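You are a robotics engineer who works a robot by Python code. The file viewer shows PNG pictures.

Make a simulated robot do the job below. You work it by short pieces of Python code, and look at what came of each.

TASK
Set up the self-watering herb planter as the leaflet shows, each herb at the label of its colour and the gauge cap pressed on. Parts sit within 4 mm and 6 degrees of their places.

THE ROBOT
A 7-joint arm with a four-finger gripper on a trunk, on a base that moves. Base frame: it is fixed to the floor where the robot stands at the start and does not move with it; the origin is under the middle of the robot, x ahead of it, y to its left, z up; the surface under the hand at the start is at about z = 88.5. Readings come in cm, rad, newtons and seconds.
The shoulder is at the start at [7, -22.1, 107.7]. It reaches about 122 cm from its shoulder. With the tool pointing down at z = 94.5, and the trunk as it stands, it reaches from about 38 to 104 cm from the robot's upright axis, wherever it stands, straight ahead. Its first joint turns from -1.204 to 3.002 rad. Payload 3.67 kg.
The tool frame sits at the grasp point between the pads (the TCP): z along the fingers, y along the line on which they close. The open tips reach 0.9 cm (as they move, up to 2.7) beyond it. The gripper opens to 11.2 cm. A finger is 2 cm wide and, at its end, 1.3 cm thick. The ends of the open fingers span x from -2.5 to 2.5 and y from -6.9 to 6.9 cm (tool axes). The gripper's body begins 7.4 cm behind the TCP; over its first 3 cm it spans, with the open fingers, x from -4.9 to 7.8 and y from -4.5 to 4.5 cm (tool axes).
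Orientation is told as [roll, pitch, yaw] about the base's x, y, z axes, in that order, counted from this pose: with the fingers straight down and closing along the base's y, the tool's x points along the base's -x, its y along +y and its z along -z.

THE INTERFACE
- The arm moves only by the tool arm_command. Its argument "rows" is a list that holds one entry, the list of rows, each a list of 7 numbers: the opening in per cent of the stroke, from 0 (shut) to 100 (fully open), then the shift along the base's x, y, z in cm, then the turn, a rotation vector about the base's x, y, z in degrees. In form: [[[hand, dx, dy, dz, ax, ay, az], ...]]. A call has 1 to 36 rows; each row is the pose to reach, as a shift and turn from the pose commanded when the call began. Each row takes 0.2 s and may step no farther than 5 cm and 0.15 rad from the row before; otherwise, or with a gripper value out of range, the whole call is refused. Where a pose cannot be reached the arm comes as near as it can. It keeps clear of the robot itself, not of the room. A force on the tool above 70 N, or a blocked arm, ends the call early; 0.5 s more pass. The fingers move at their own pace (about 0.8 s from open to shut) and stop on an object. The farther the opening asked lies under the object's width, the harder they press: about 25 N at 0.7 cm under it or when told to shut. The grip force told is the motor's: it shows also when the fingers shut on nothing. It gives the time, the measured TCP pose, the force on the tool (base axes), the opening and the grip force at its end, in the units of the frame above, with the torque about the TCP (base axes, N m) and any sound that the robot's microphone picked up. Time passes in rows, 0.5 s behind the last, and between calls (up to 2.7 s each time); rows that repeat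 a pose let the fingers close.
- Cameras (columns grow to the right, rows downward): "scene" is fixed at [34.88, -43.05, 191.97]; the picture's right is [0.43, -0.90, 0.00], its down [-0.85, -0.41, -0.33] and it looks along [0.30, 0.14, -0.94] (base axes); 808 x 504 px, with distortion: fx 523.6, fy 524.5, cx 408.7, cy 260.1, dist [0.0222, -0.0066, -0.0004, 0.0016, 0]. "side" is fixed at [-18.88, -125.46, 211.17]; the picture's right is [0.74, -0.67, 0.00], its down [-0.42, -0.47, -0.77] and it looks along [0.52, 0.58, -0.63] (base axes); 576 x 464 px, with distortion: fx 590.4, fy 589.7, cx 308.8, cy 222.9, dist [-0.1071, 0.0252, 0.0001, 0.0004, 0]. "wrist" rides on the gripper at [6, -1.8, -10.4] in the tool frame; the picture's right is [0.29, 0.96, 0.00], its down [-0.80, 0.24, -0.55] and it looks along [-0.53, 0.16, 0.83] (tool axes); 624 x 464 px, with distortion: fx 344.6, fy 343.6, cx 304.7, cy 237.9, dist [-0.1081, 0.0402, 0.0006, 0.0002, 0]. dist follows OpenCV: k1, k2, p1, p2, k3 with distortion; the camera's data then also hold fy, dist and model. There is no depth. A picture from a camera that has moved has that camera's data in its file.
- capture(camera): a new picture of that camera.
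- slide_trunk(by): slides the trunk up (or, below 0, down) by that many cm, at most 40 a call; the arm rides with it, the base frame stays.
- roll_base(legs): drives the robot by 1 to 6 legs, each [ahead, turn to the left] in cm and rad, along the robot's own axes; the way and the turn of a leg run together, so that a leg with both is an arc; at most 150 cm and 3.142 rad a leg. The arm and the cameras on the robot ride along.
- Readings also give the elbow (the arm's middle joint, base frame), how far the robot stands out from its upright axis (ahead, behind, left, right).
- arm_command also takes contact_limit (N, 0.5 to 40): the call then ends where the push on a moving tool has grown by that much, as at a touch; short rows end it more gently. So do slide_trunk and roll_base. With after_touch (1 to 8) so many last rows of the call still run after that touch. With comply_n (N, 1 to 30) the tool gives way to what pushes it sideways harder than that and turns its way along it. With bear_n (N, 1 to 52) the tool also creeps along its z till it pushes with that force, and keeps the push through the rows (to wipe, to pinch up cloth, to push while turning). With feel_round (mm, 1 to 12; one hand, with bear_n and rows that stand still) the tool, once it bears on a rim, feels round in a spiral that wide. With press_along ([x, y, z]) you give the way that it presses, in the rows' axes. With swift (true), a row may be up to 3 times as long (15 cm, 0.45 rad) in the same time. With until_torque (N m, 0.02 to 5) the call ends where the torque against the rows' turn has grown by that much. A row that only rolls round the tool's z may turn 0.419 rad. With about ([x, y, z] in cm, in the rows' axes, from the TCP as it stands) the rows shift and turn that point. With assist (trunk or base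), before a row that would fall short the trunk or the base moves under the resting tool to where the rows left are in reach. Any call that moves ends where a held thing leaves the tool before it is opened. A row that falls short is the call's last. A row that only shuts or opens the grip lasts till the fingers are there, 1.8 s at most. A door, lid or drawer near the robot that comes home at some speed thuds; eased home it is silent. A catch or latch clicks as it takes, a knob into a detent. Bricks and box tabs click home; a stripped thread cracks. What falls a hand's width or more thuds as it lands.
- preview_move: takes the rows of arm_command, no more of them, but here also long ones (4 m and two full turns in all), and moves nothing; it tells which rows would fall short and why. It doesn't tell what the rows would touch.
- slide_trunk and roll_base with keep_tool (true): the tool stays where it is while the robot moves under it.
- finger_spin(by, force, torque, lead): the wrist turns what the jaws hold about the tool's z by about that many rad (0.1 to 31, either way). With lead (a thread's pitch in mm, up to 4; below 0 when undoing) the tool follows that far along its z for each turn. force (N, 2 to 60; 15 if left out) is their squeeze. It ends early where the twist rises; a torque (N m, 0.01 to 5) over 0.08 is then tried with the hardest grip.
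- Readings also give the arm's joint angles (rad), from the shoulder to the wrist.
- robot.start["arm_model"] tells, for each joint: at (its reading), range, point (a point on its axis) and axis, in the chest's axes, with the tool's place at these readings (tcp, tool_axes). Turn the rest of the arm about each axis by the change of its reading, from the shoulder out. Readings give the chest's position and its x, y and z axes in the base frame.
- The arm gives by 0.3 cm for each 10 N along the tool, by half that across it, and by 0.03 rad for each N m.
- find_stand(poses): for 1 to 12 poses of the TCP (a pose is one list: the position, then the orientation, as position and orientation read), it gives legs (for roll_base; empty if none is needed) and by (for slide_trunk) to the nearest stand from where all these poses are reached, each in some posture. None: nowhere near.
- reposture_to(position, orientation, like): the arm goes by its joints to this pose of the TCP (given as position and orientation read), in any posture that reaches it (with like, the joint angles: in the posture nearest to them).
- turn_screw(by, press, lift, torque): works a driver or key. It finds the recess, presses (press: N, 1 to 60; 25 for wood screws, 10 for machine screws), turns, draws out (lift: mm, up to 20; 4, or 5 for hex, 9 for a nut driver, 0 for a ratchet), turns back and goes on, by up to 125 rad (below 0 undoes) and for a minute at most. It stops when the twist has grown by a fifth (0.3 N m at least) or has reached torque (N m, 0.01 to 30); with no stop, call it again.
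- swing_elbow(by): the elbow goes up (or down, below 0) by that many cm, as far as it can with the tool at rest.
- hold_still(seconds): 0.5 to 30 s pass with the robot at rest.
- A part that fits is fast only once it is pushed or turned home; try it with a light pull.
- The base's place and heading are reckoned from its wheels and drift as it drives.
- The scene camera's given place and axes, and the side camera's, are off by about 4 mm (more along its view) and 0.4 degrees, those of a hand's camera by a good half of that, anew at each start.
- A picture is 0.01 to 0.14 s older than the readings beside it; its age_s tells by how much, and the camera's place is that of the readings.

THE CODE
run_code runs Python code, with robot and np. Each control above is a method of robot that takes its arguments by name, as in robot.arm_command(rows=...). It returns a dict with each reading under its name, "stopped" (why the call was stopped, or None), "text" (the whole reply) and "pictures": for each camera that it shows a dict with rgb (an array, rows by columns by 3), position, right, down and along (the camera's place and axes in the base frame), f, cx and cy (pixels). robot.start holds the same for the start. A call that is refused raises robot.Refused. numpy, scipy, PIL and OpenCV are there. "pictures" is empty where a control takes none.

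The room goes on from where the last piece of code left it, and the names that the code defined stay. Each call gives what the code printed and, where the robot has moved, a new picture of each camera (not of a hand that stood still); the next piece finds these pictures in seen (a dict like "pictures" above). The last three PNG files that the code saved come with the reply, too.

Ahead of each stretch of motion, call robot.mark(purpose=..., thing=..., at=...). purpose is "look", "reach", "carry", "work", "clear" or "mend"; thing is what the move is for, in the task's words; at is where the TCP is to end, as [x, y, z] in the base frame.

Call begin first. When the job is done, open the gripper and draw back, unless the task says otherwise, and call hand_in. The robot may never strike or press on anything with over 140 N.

Request:
begin()

```text
The code runs in /workdir/runs/start0.
clock: 0.0
position: [63.48, 5.24, 117.57]
orientation: [0.0, -0.001, 0.001]
ft_force: [0.1, -0.8, -0.8]
wrist_torque: [-0.02, 0.03, -0.01]
gripper_width: 11.21
gripper_force: 0.2
joint angles: [2.894, -0.12, 0.435, 1.735, 0.003, -1.133, 0.449]
elbow: [22.73, -14.23, 156.72]
trunk travel left (down, up): [-52.5, 31.5]
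robot x, y, heading: [0.39, 0.07, 0.003]
stands out: [69.7, 28.0, 30.0, 30.0]
chest position: [-0.02, -0.08, 107.67]
chest axes: [[1.0, 0.0, -0.0001], [0.0, 1.0, 0.0001], [0.0001, -0.0001, 1.0]]
at 0 s; pictures: scene, wrist, side
```

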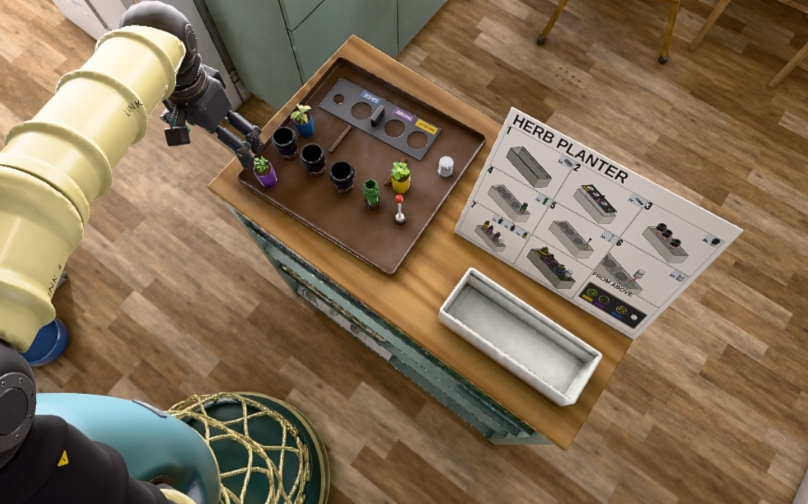

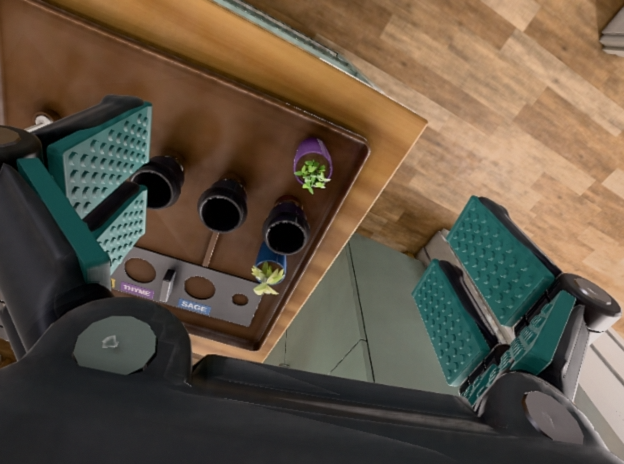

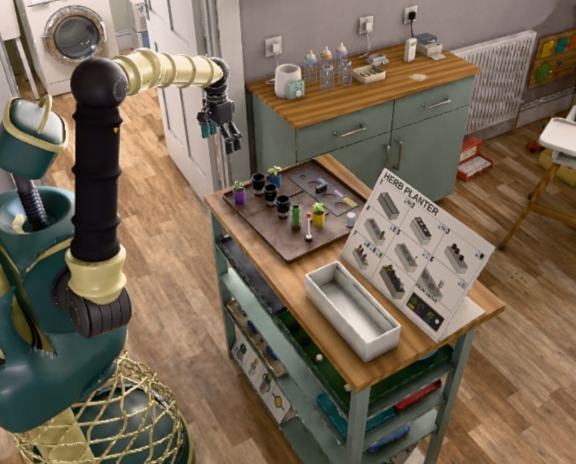

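```python
import cv2, os
from PIL import Image
print(os.getcwd())
print(robot.start.keys())
for k,v in robot.start.items():
    if k not in('pictures',): print(k, v)
P=robot.start['pictures']
for k,v in P.items():
    print(k,{a:(b if a!='rgb' else b.shape) for a,b in v.items()})
def crop(img,box,s,name):
    im=Image.fromarray(img).crop(box); im=im.resize((im.width*s,im.height*s),Image.LANCZOS); im.save(name); return name
crop(P['scene']['rgb'],(440,95,755,350),5,'leaf.png')
crop(P['scene']['rgb'],(225,45,495,285),5,'tray.png')
crop(P['side']['rgb'],(200,140,510,390),5,'side.png')
```

```text
/workdir/runs/start0
dict_keys(['stopped', 'text', 'clock', 'position', 'orientation', 'ft_force', 'wrist_torque', 'gripper_width', 'gripper_force', 'joint angles', 'elbow', 'trunk travel left (down, up)', 'robot x, y, heading', 'stands out', 'chest position', 'chest axes', 'pictures', 'arm_model'])
stopped None
text clock: 0.0
position: [63.48, 5.24, 117.57]
orientation: [0.0, -0.001, 0.001]
ft_force: [0.1, -0.8, -0.8]
wrist_torque: [-0.02, 0.03, -0.01]
gripper_width: 11.21
gripper_force: 0.2
joint angles: [2.894, -0.12, 0.435, 1.735, 0.003, -1.133, 0.449]
elbow: [22.73, -14.23, 156.72]
trunk travel left (down, up): [-52.5, 31.5]
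robot x, y, heading: [0.39, 0.07, 0.003]
stands out: [69.7, 28.0, 30.0, 30.0]
chest position: [-0.02, -0.08, 107.67]
chest axes: [[1.0, 0.0, -0.0001], [0.0, 1.0, 0.0001], [0.0001, -0.0001, 1.0]]
clock 0.0
position [63.48, 5.24, 117.57]
orientation [0.0, -0.001, 0.001]
ft_force [0.1, -0.8, -0.8]
wrist_torque [-0.02, 0.03, -0.01]
gripper_width 11.21
gripper_force 0.2
joint angles [2.894, -0.12, 0.435, 1.735, 0.003, -1.133, 0.449]
elbow [22.73, -14.23, 156.72]
trunk travel left (down, up) [-52.5, 31.5]
robot x, y, heading [0.39, 0.07, 0.003]
stands out [69.7, 28.0, 30.0, 30.0]
chest position [-0.02, -0.08, 107.67]
chest axes [[1.0, 0.0, -0.0001], [0.0, 1.0, 0.0001], [0.0001, -0.0001, 1.0]]
arm_model {'at': [2.89376, -0.12113, 0.43441, 1.73398, 0.00332, -1.13237, 0.44838], 'range': [[-1.15192, 2.96706], [-0.40143, 2.56563], [-2.56563, 2.56563], [0.03491, 2.51327], [-2.86234, 2.86234], [-2.00713, 2.00713], [-3.00197, 3.00197]], 'point': [[6.99, -13.6, 0.01], [6.99, -22.13, 0.01], [10.78, -20.25, 15.03], [22.81, -14.31, 49.06], [36.73, -7.6, 45.85], [63.36, 5.21, 32.0], [63.37, 5.21, 26.5]], 'axis': [[0.0, -1.0, 0.0001], [0.9695, 0.0, -0.2451], [0.2433, 0.121, 0.9624], [-0.4349, 0.9005, -0.0033], [0.8159, 0.3925, -0.4245], [0.4336, -0.9011, 0.0002], [0.0002, -0.0002, -1.0]], 'slides': [False, False, False, False, False, False, False], 'tcp': [63.37, 5.21, 9.85], 'tool_axes': [[-1.0, 0.0, -0.0002], [0.0, 1.0, -0.0002], [0.0002, -0.0002, -1.0]]}
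scene {'position': array([ 34.88, -43.05, 191.97]), 'right': array([ 0.435 , -0.9005,  0.    ]), 'down': array([-0.849 , -0.4101, -0.3333]), 'along': array([ 0.3001,  0.145 , -0.9428]), 'f': 523.6, 'cx': 408.7, 'cy': 260.1, 'fy': 524.5, 'dist': array([ 0.0222, -0.0066, -0.0004,  0.0016,  0.    ]), 'model': 'radial', 'age_s': 0.11, 'rgb': (504, 808, 3)}
wrist {'position': array([ 57.42,   3.26, 127.77]), 'right': array([-2.882e-01,  9.576e-01, -5.000e-04]), 'down': array([0.7965, 0.24  , 0.5551]), 'along': array([ 0.5316,  0.1596, -0.8318]), 'f': 344.6, 'cx': 304.7, 'cy': 237.9, 'fy': 343.6, 'dist': array([-0.1081,  0.0402,  0.0006,  0.0002,  0.    ]), 'model': 'radial', 'age_s': 0.085, 'rgb': (464, 624, 3)}
side {'position': array([ -18.88, -125.46,  211.17]), 'right': array([ 0.7449, -0.6672,  0.    ]), 'down': array([-0.423 , -0.4722, -0.7734]), 'along': array([ 0.516 ,  0.5761, -0.6339]), 'f': 590.4, 'cx': 308.8, 'cy': 222.9, 'fy': 589.7, 'dist': array([-1.071e-01,  2.520e-02,  1.000e-04,  4.000e-04,  0.000e+00]), 'model': 'radial', 'age_s': 0.098, 'rgb': (464, 576, 3)}
at 0 s; pictures: leaf.png, tray.png, side.png
```

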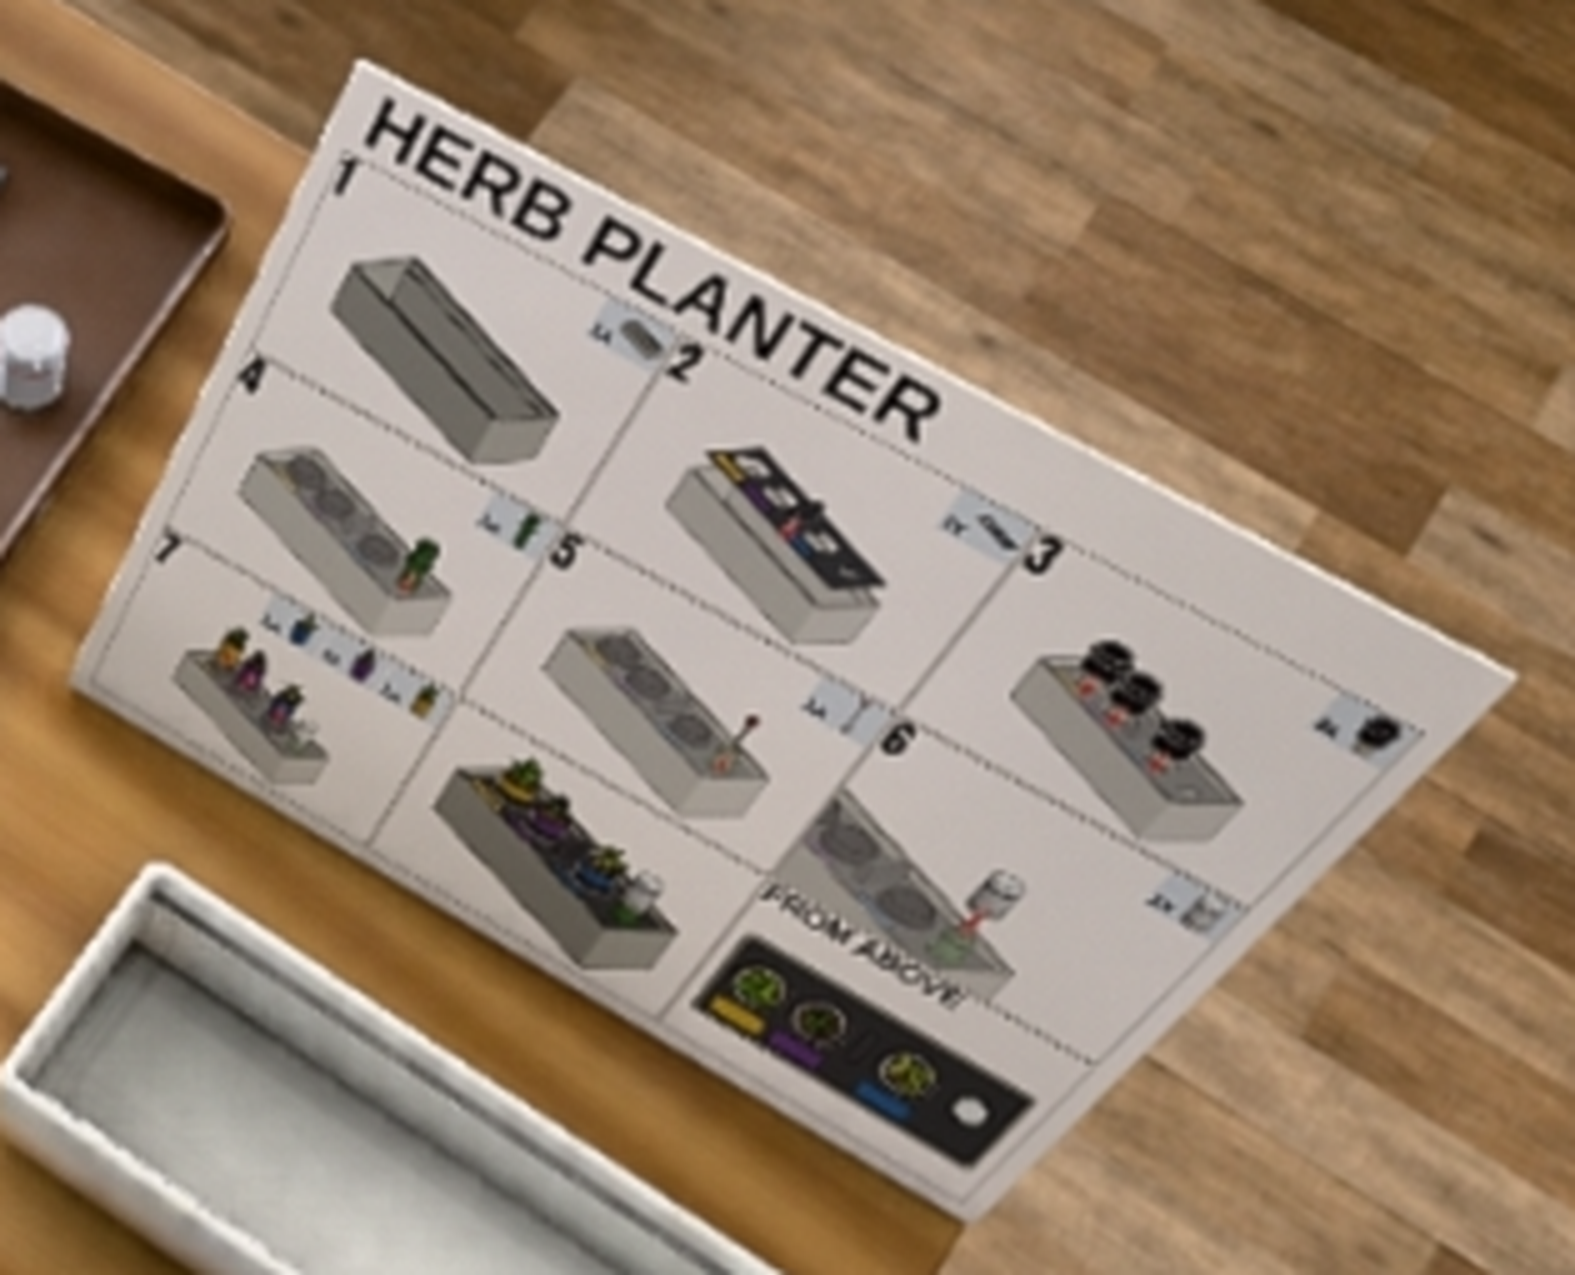

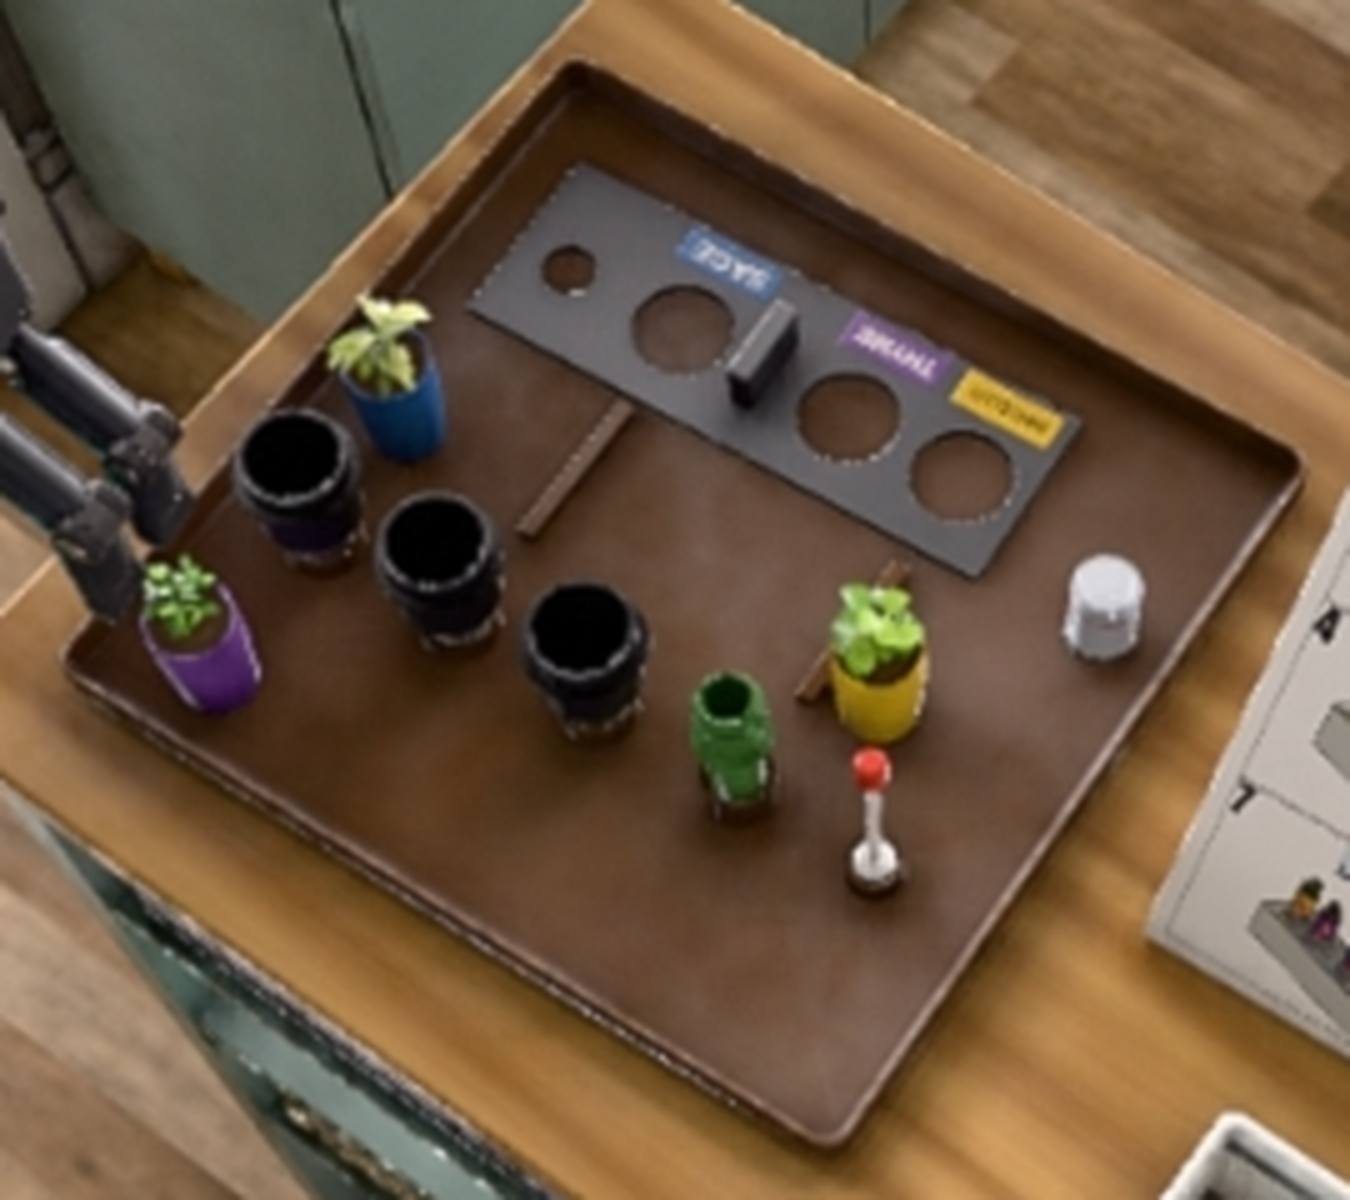

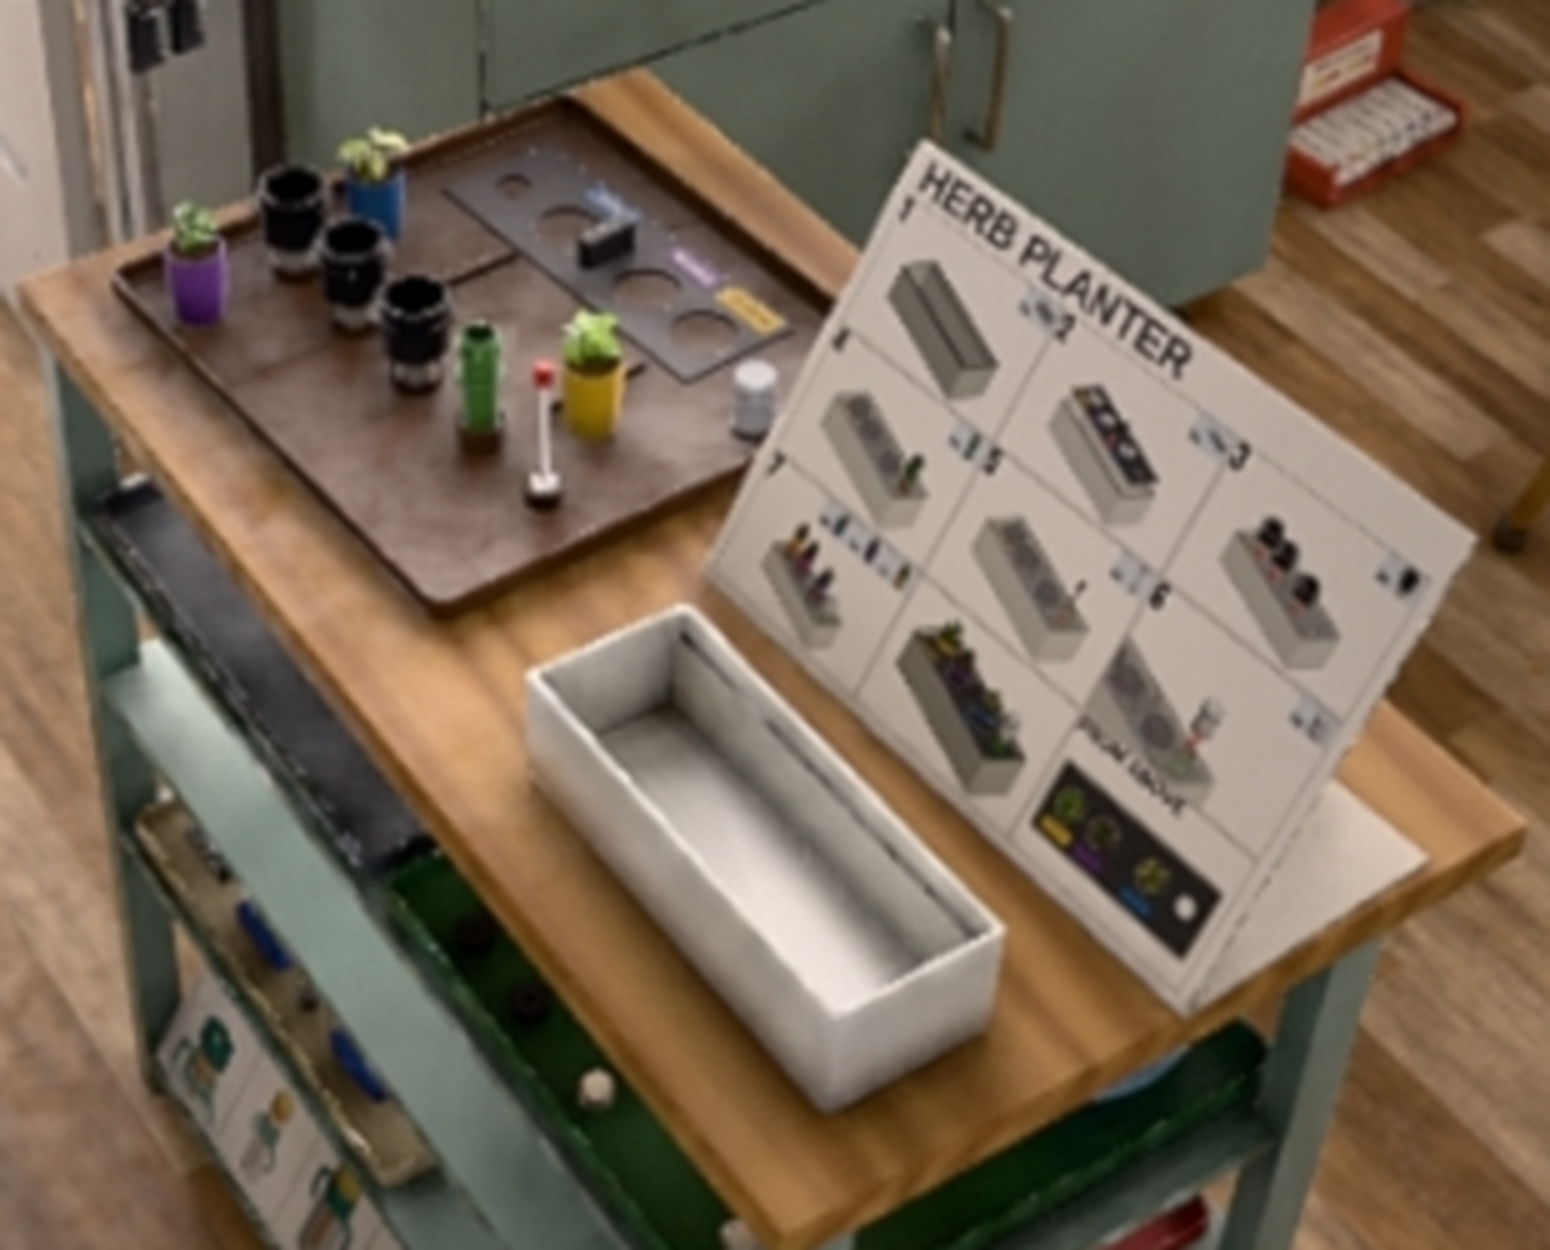

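```python
def avg(cam,n=8):
    ims=[];c=None
    for i in range(n):
        r=robot.capture(camera=cam); c=r['pictures'][cam]; ims.append(c['rgb'].astype(np.float32))
    c=dict(c); c['f32']=np.mean(ims,0); c['rgb']=np.clip(c['f32']+.5,0,255).astype(np.uint8); c['std']=np.std(ims,0).mean()
    return c
S0=avg('scene'); D0=avg('side'); W0=avg('wrist')
print(S0['std'],D0['std'],W0['std'])
def Kd(c): return np.array([[c['f'],0,c['cx']],[0,c['fy'],c['cy']],[0,0,1.]]),np.array(c['dist'],float)
def Rm(c):
    R=np.array([c['right'],c['down'],c['along']],float)
    u,s,vt=np.linalg.svd(R); return u@vt
def ray(c,uv):
    K,d=Kd(c); uv=np.array(uv,float).reshape(-1,1,2)
    n=cv2.undistortPointsIter(uv,K,d,None,None,(3,50,1e-9)).reshape(-1,2)
    v=np.c_[n,np.ones(len(n))]@Rm(c); v/=np.linalg.norm(v,axis=1)[:,None]
    return v
def onz(c,uv,z):
    v=ray(c,uv); p=np.array(c['position']); t=(z-p[2])/v[:,2]; o=p+v*t[:,None]
    return o[0] if np.ndim(uv)==1 else o
def proj(c,X):
    K,d=Kd(c); X=np.array(X,float); Y=(X.reshape(-1,3)-c['position'])@Rm(c).T
    o=cv2.projectPoints(Y,np.zeros(3),np.zeros(3),K,d)[0].reshape(-1,2)
    return o[0] if X.ndim==1 else o
def tri(*obs):
    A=np.zeros((3,3));b=np.zeros(3);L=[]
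    for c,uv in obs:
        v=ray(c,uv)[0];M=np.eye(3)-np.outer(v,v);A+=M;b+=M@c['position'];L.append((M,c['position']))
    x=np.linalg.solve(A,b); return x,[round(float(np.linalg.norm(M@(x-p))),2) for M,p in L]
def c2(box,s,x,y): return (box[0]+(x+.5)/s-.5, box[1]+(y+.5)/s-.5)
src=np.float32([c2((440,95),5,*p) for p in [(358,62),(1518,678),(968,1220),(72,685)]])
H=cv2.getPerspectiveTransform(src,np.float32([(0,0),(1600,0),(1600,1300),(0,1300)]))
Image.fromarray(cv2.warpPerspective(S0['rgb'],H,(1600,1300),flags=cv2.INTER_LANCZOS4)).save('leaf.png')
crop(W0['rgb'],(0,60,400,380),4,'w.png')
```

```text
0.68956894 0.69003963 5.1163
at 0 s; pictures: leaf.png, w.png
```

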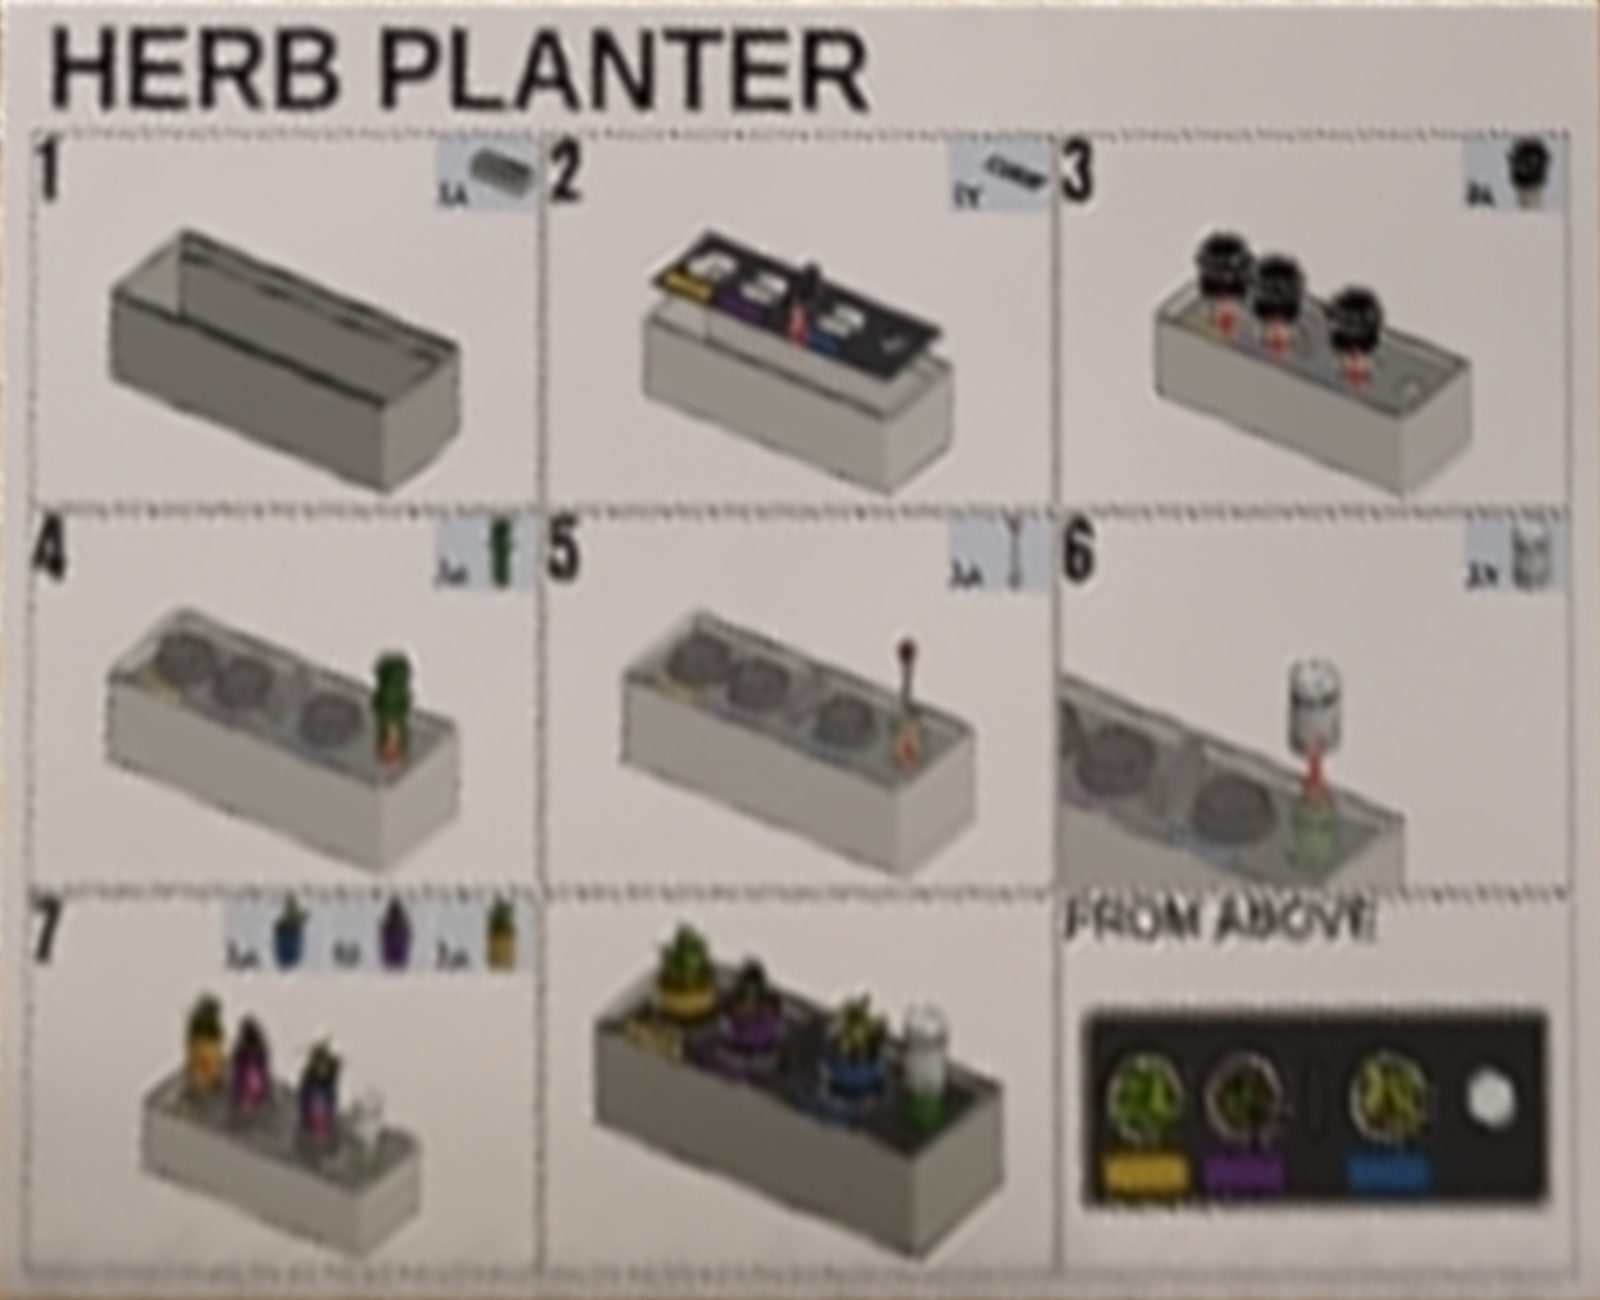

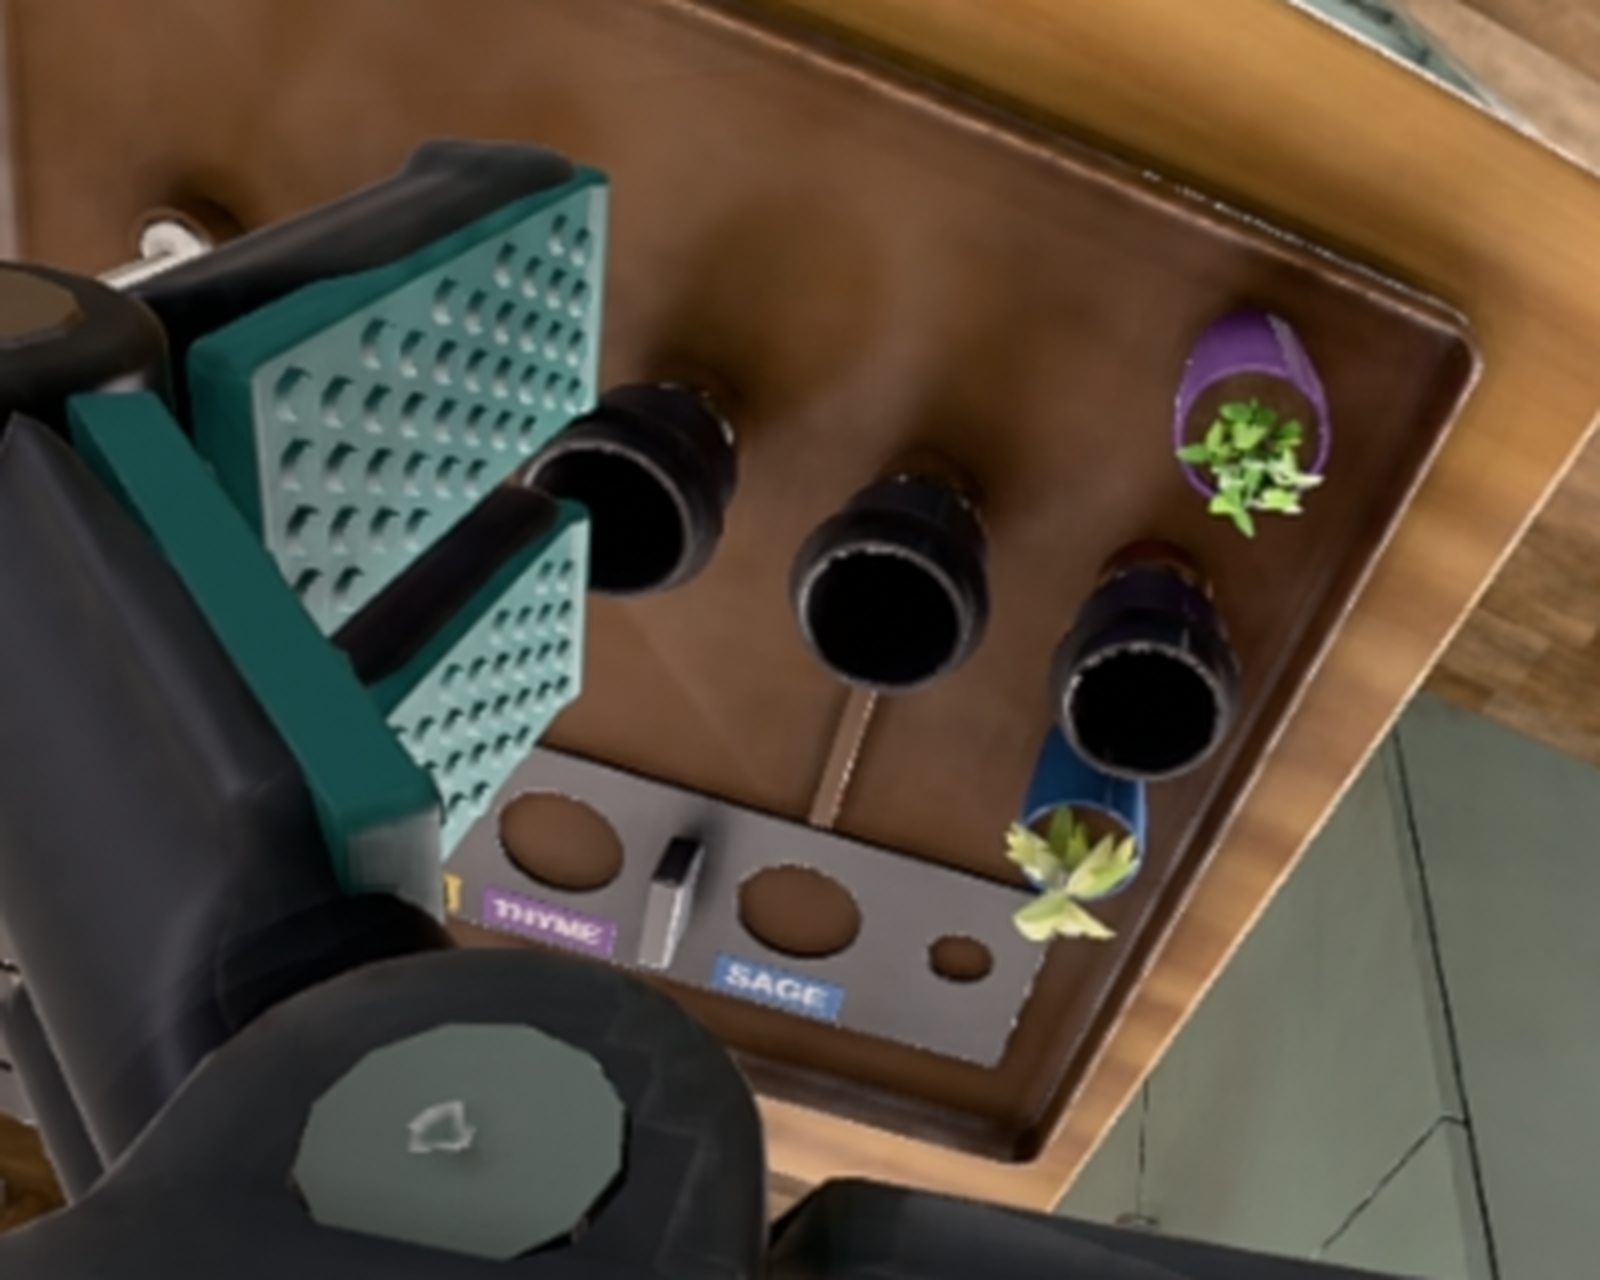

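```python
def grid(c,box,s,name,step=10,marks=None,gamma=1.0,lines=None):
    img=c['rgb'] if isinstance(c,dict) else c
    x0,y0,x1,y1=box
    im=np.array(Image.fromarray(img).crop(box).resize(((x1-x0)*s,(y1-y0)*s),Image.BICUBIC))
    if gamma!=1: im=(255*(im/255.)**gamma).astype(np.uint8)
    im=np.ascontiguousarray(im)
    f=lambda u,v:(int(round((u-x0+.5)*s-.5)),int(round((v-y0+.5)*s-.5)))
    if step:
        for u in range((x0//step+1)*step,x1,step):
            cv2.line(im,(f(u,0)[0],0),(f(u,0)[0],8),(255,255,0),1); cv2.putText(im,str(u),(f(u,0)[0]-12,20),0,.4,(255,255,0),1)
        for v in range((y0//step+1)*step,y1,step):
            cv2.line(im,(0,f(0,v)[1]),(8,f(0,v)[1]),(255,255,0),1); cv2.putText(im,str(v),(10,f(0,v)[1]+4),0,.4,(255,255,0),1)
    if marks is not None:
        for u,v in marks: cv2.circle(im,f(u,v),2,(255,0,255),-1)
    if lines is not None:
        for L in lines:
            cv2.polylines(im,[np.array([f(*p) for p in L],np.int32)],False,(0,255,255),1,cv2.LINE_AA)
    Image.fromarray(im).save(name)
grid(S0,(430,258,610,414),8,'a.png')
grid(D0,(295,250,411,370),10,'b.png')
```

```text
at 0 s; pictures: a.png, b.png
```

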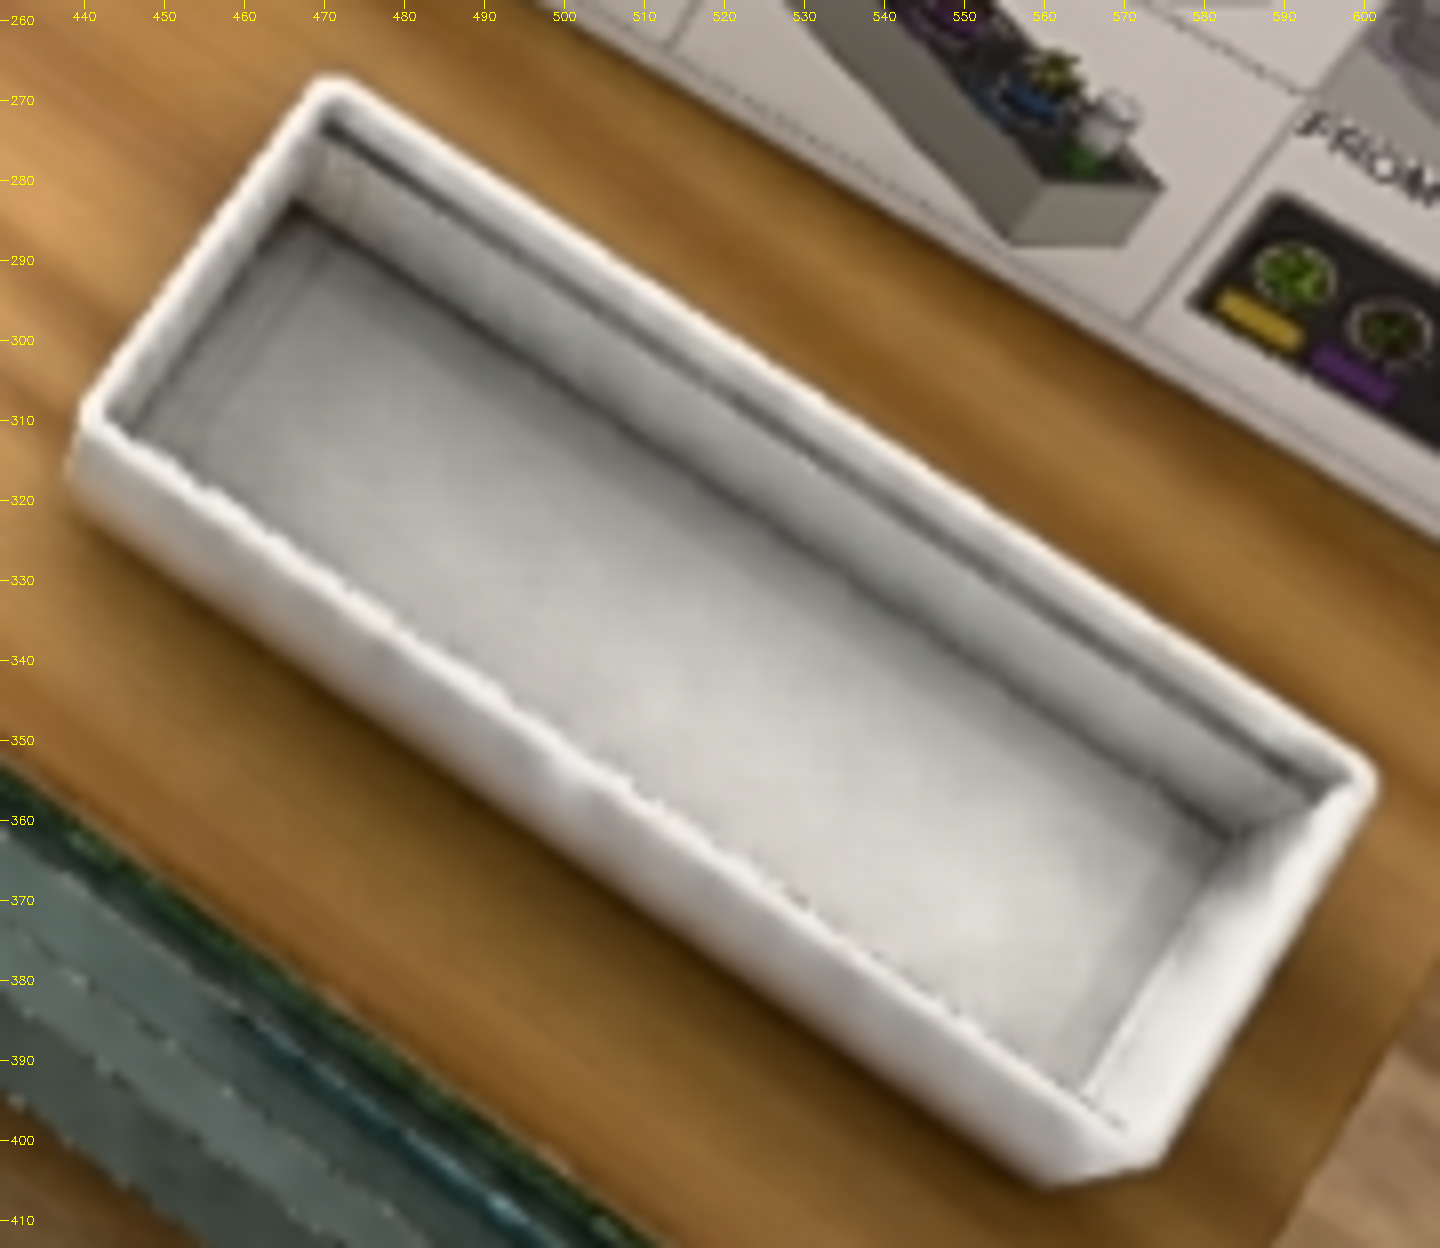

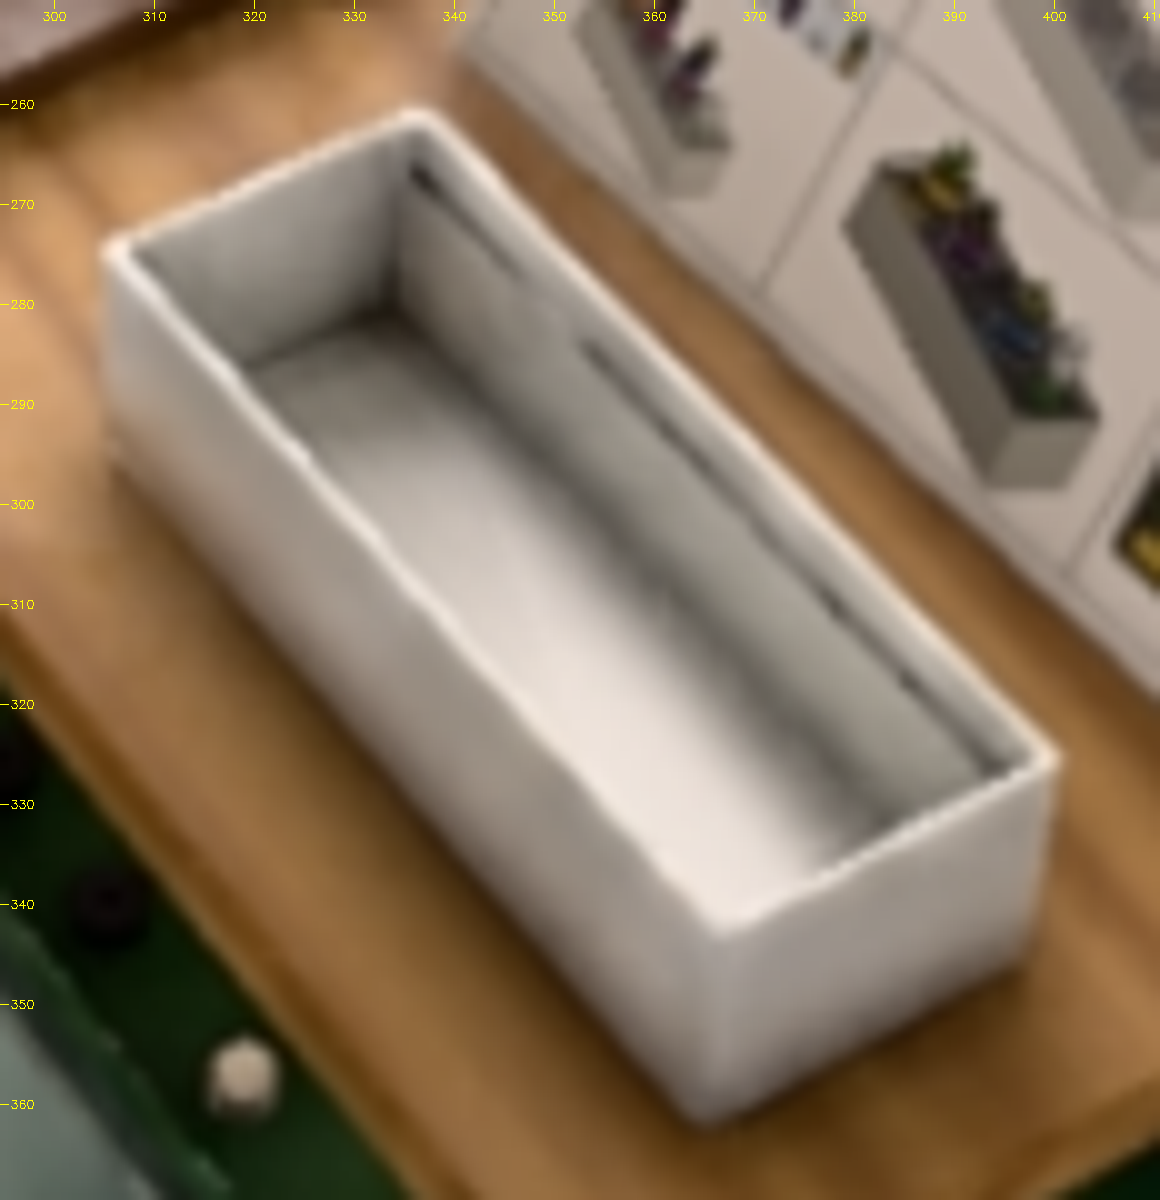

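```python
a=lambda x,y:c2((430,258),8,x,y); b=lambda x,y:c2((295,250),10,x,y)
for n,p,q in [('farL',(328,68),(417,103)),('nearL',(72,415),(98,250)),('nearR',(1152,1172),(722,940)),('farR',(1386,775),(1066,758)),('botnearR',(1050,1195),(705,1130))]:
    print(n,*tri((S0,a(*p)),(D0,b(*q))))
grid(S0,(305,65,465,185),9,'a.png')
grid(D0,(275,158,365,232),14,'b.png')
grid(W0,(100,235,280,335),8,'c.png')
```

```text
farL [ 68.82149809 -39.53243883  97.32463092] [0.25, 0.25]
nearL [ 58.59309235 -37.52361001  96.71179045] [0.28, 0.28]
nearR [ 53.61437374 -65.93102298  96.86405925] [0.06, 0.06]
farR [ 64.1293022  -67.7477124   96.98321786] [0.03, 0.03]
botnearR [ 53.67328802 -65.86616466  89.11824331] [0.02, 0.02]
at 0 s; pictures: a.png, b.png, c.png
```

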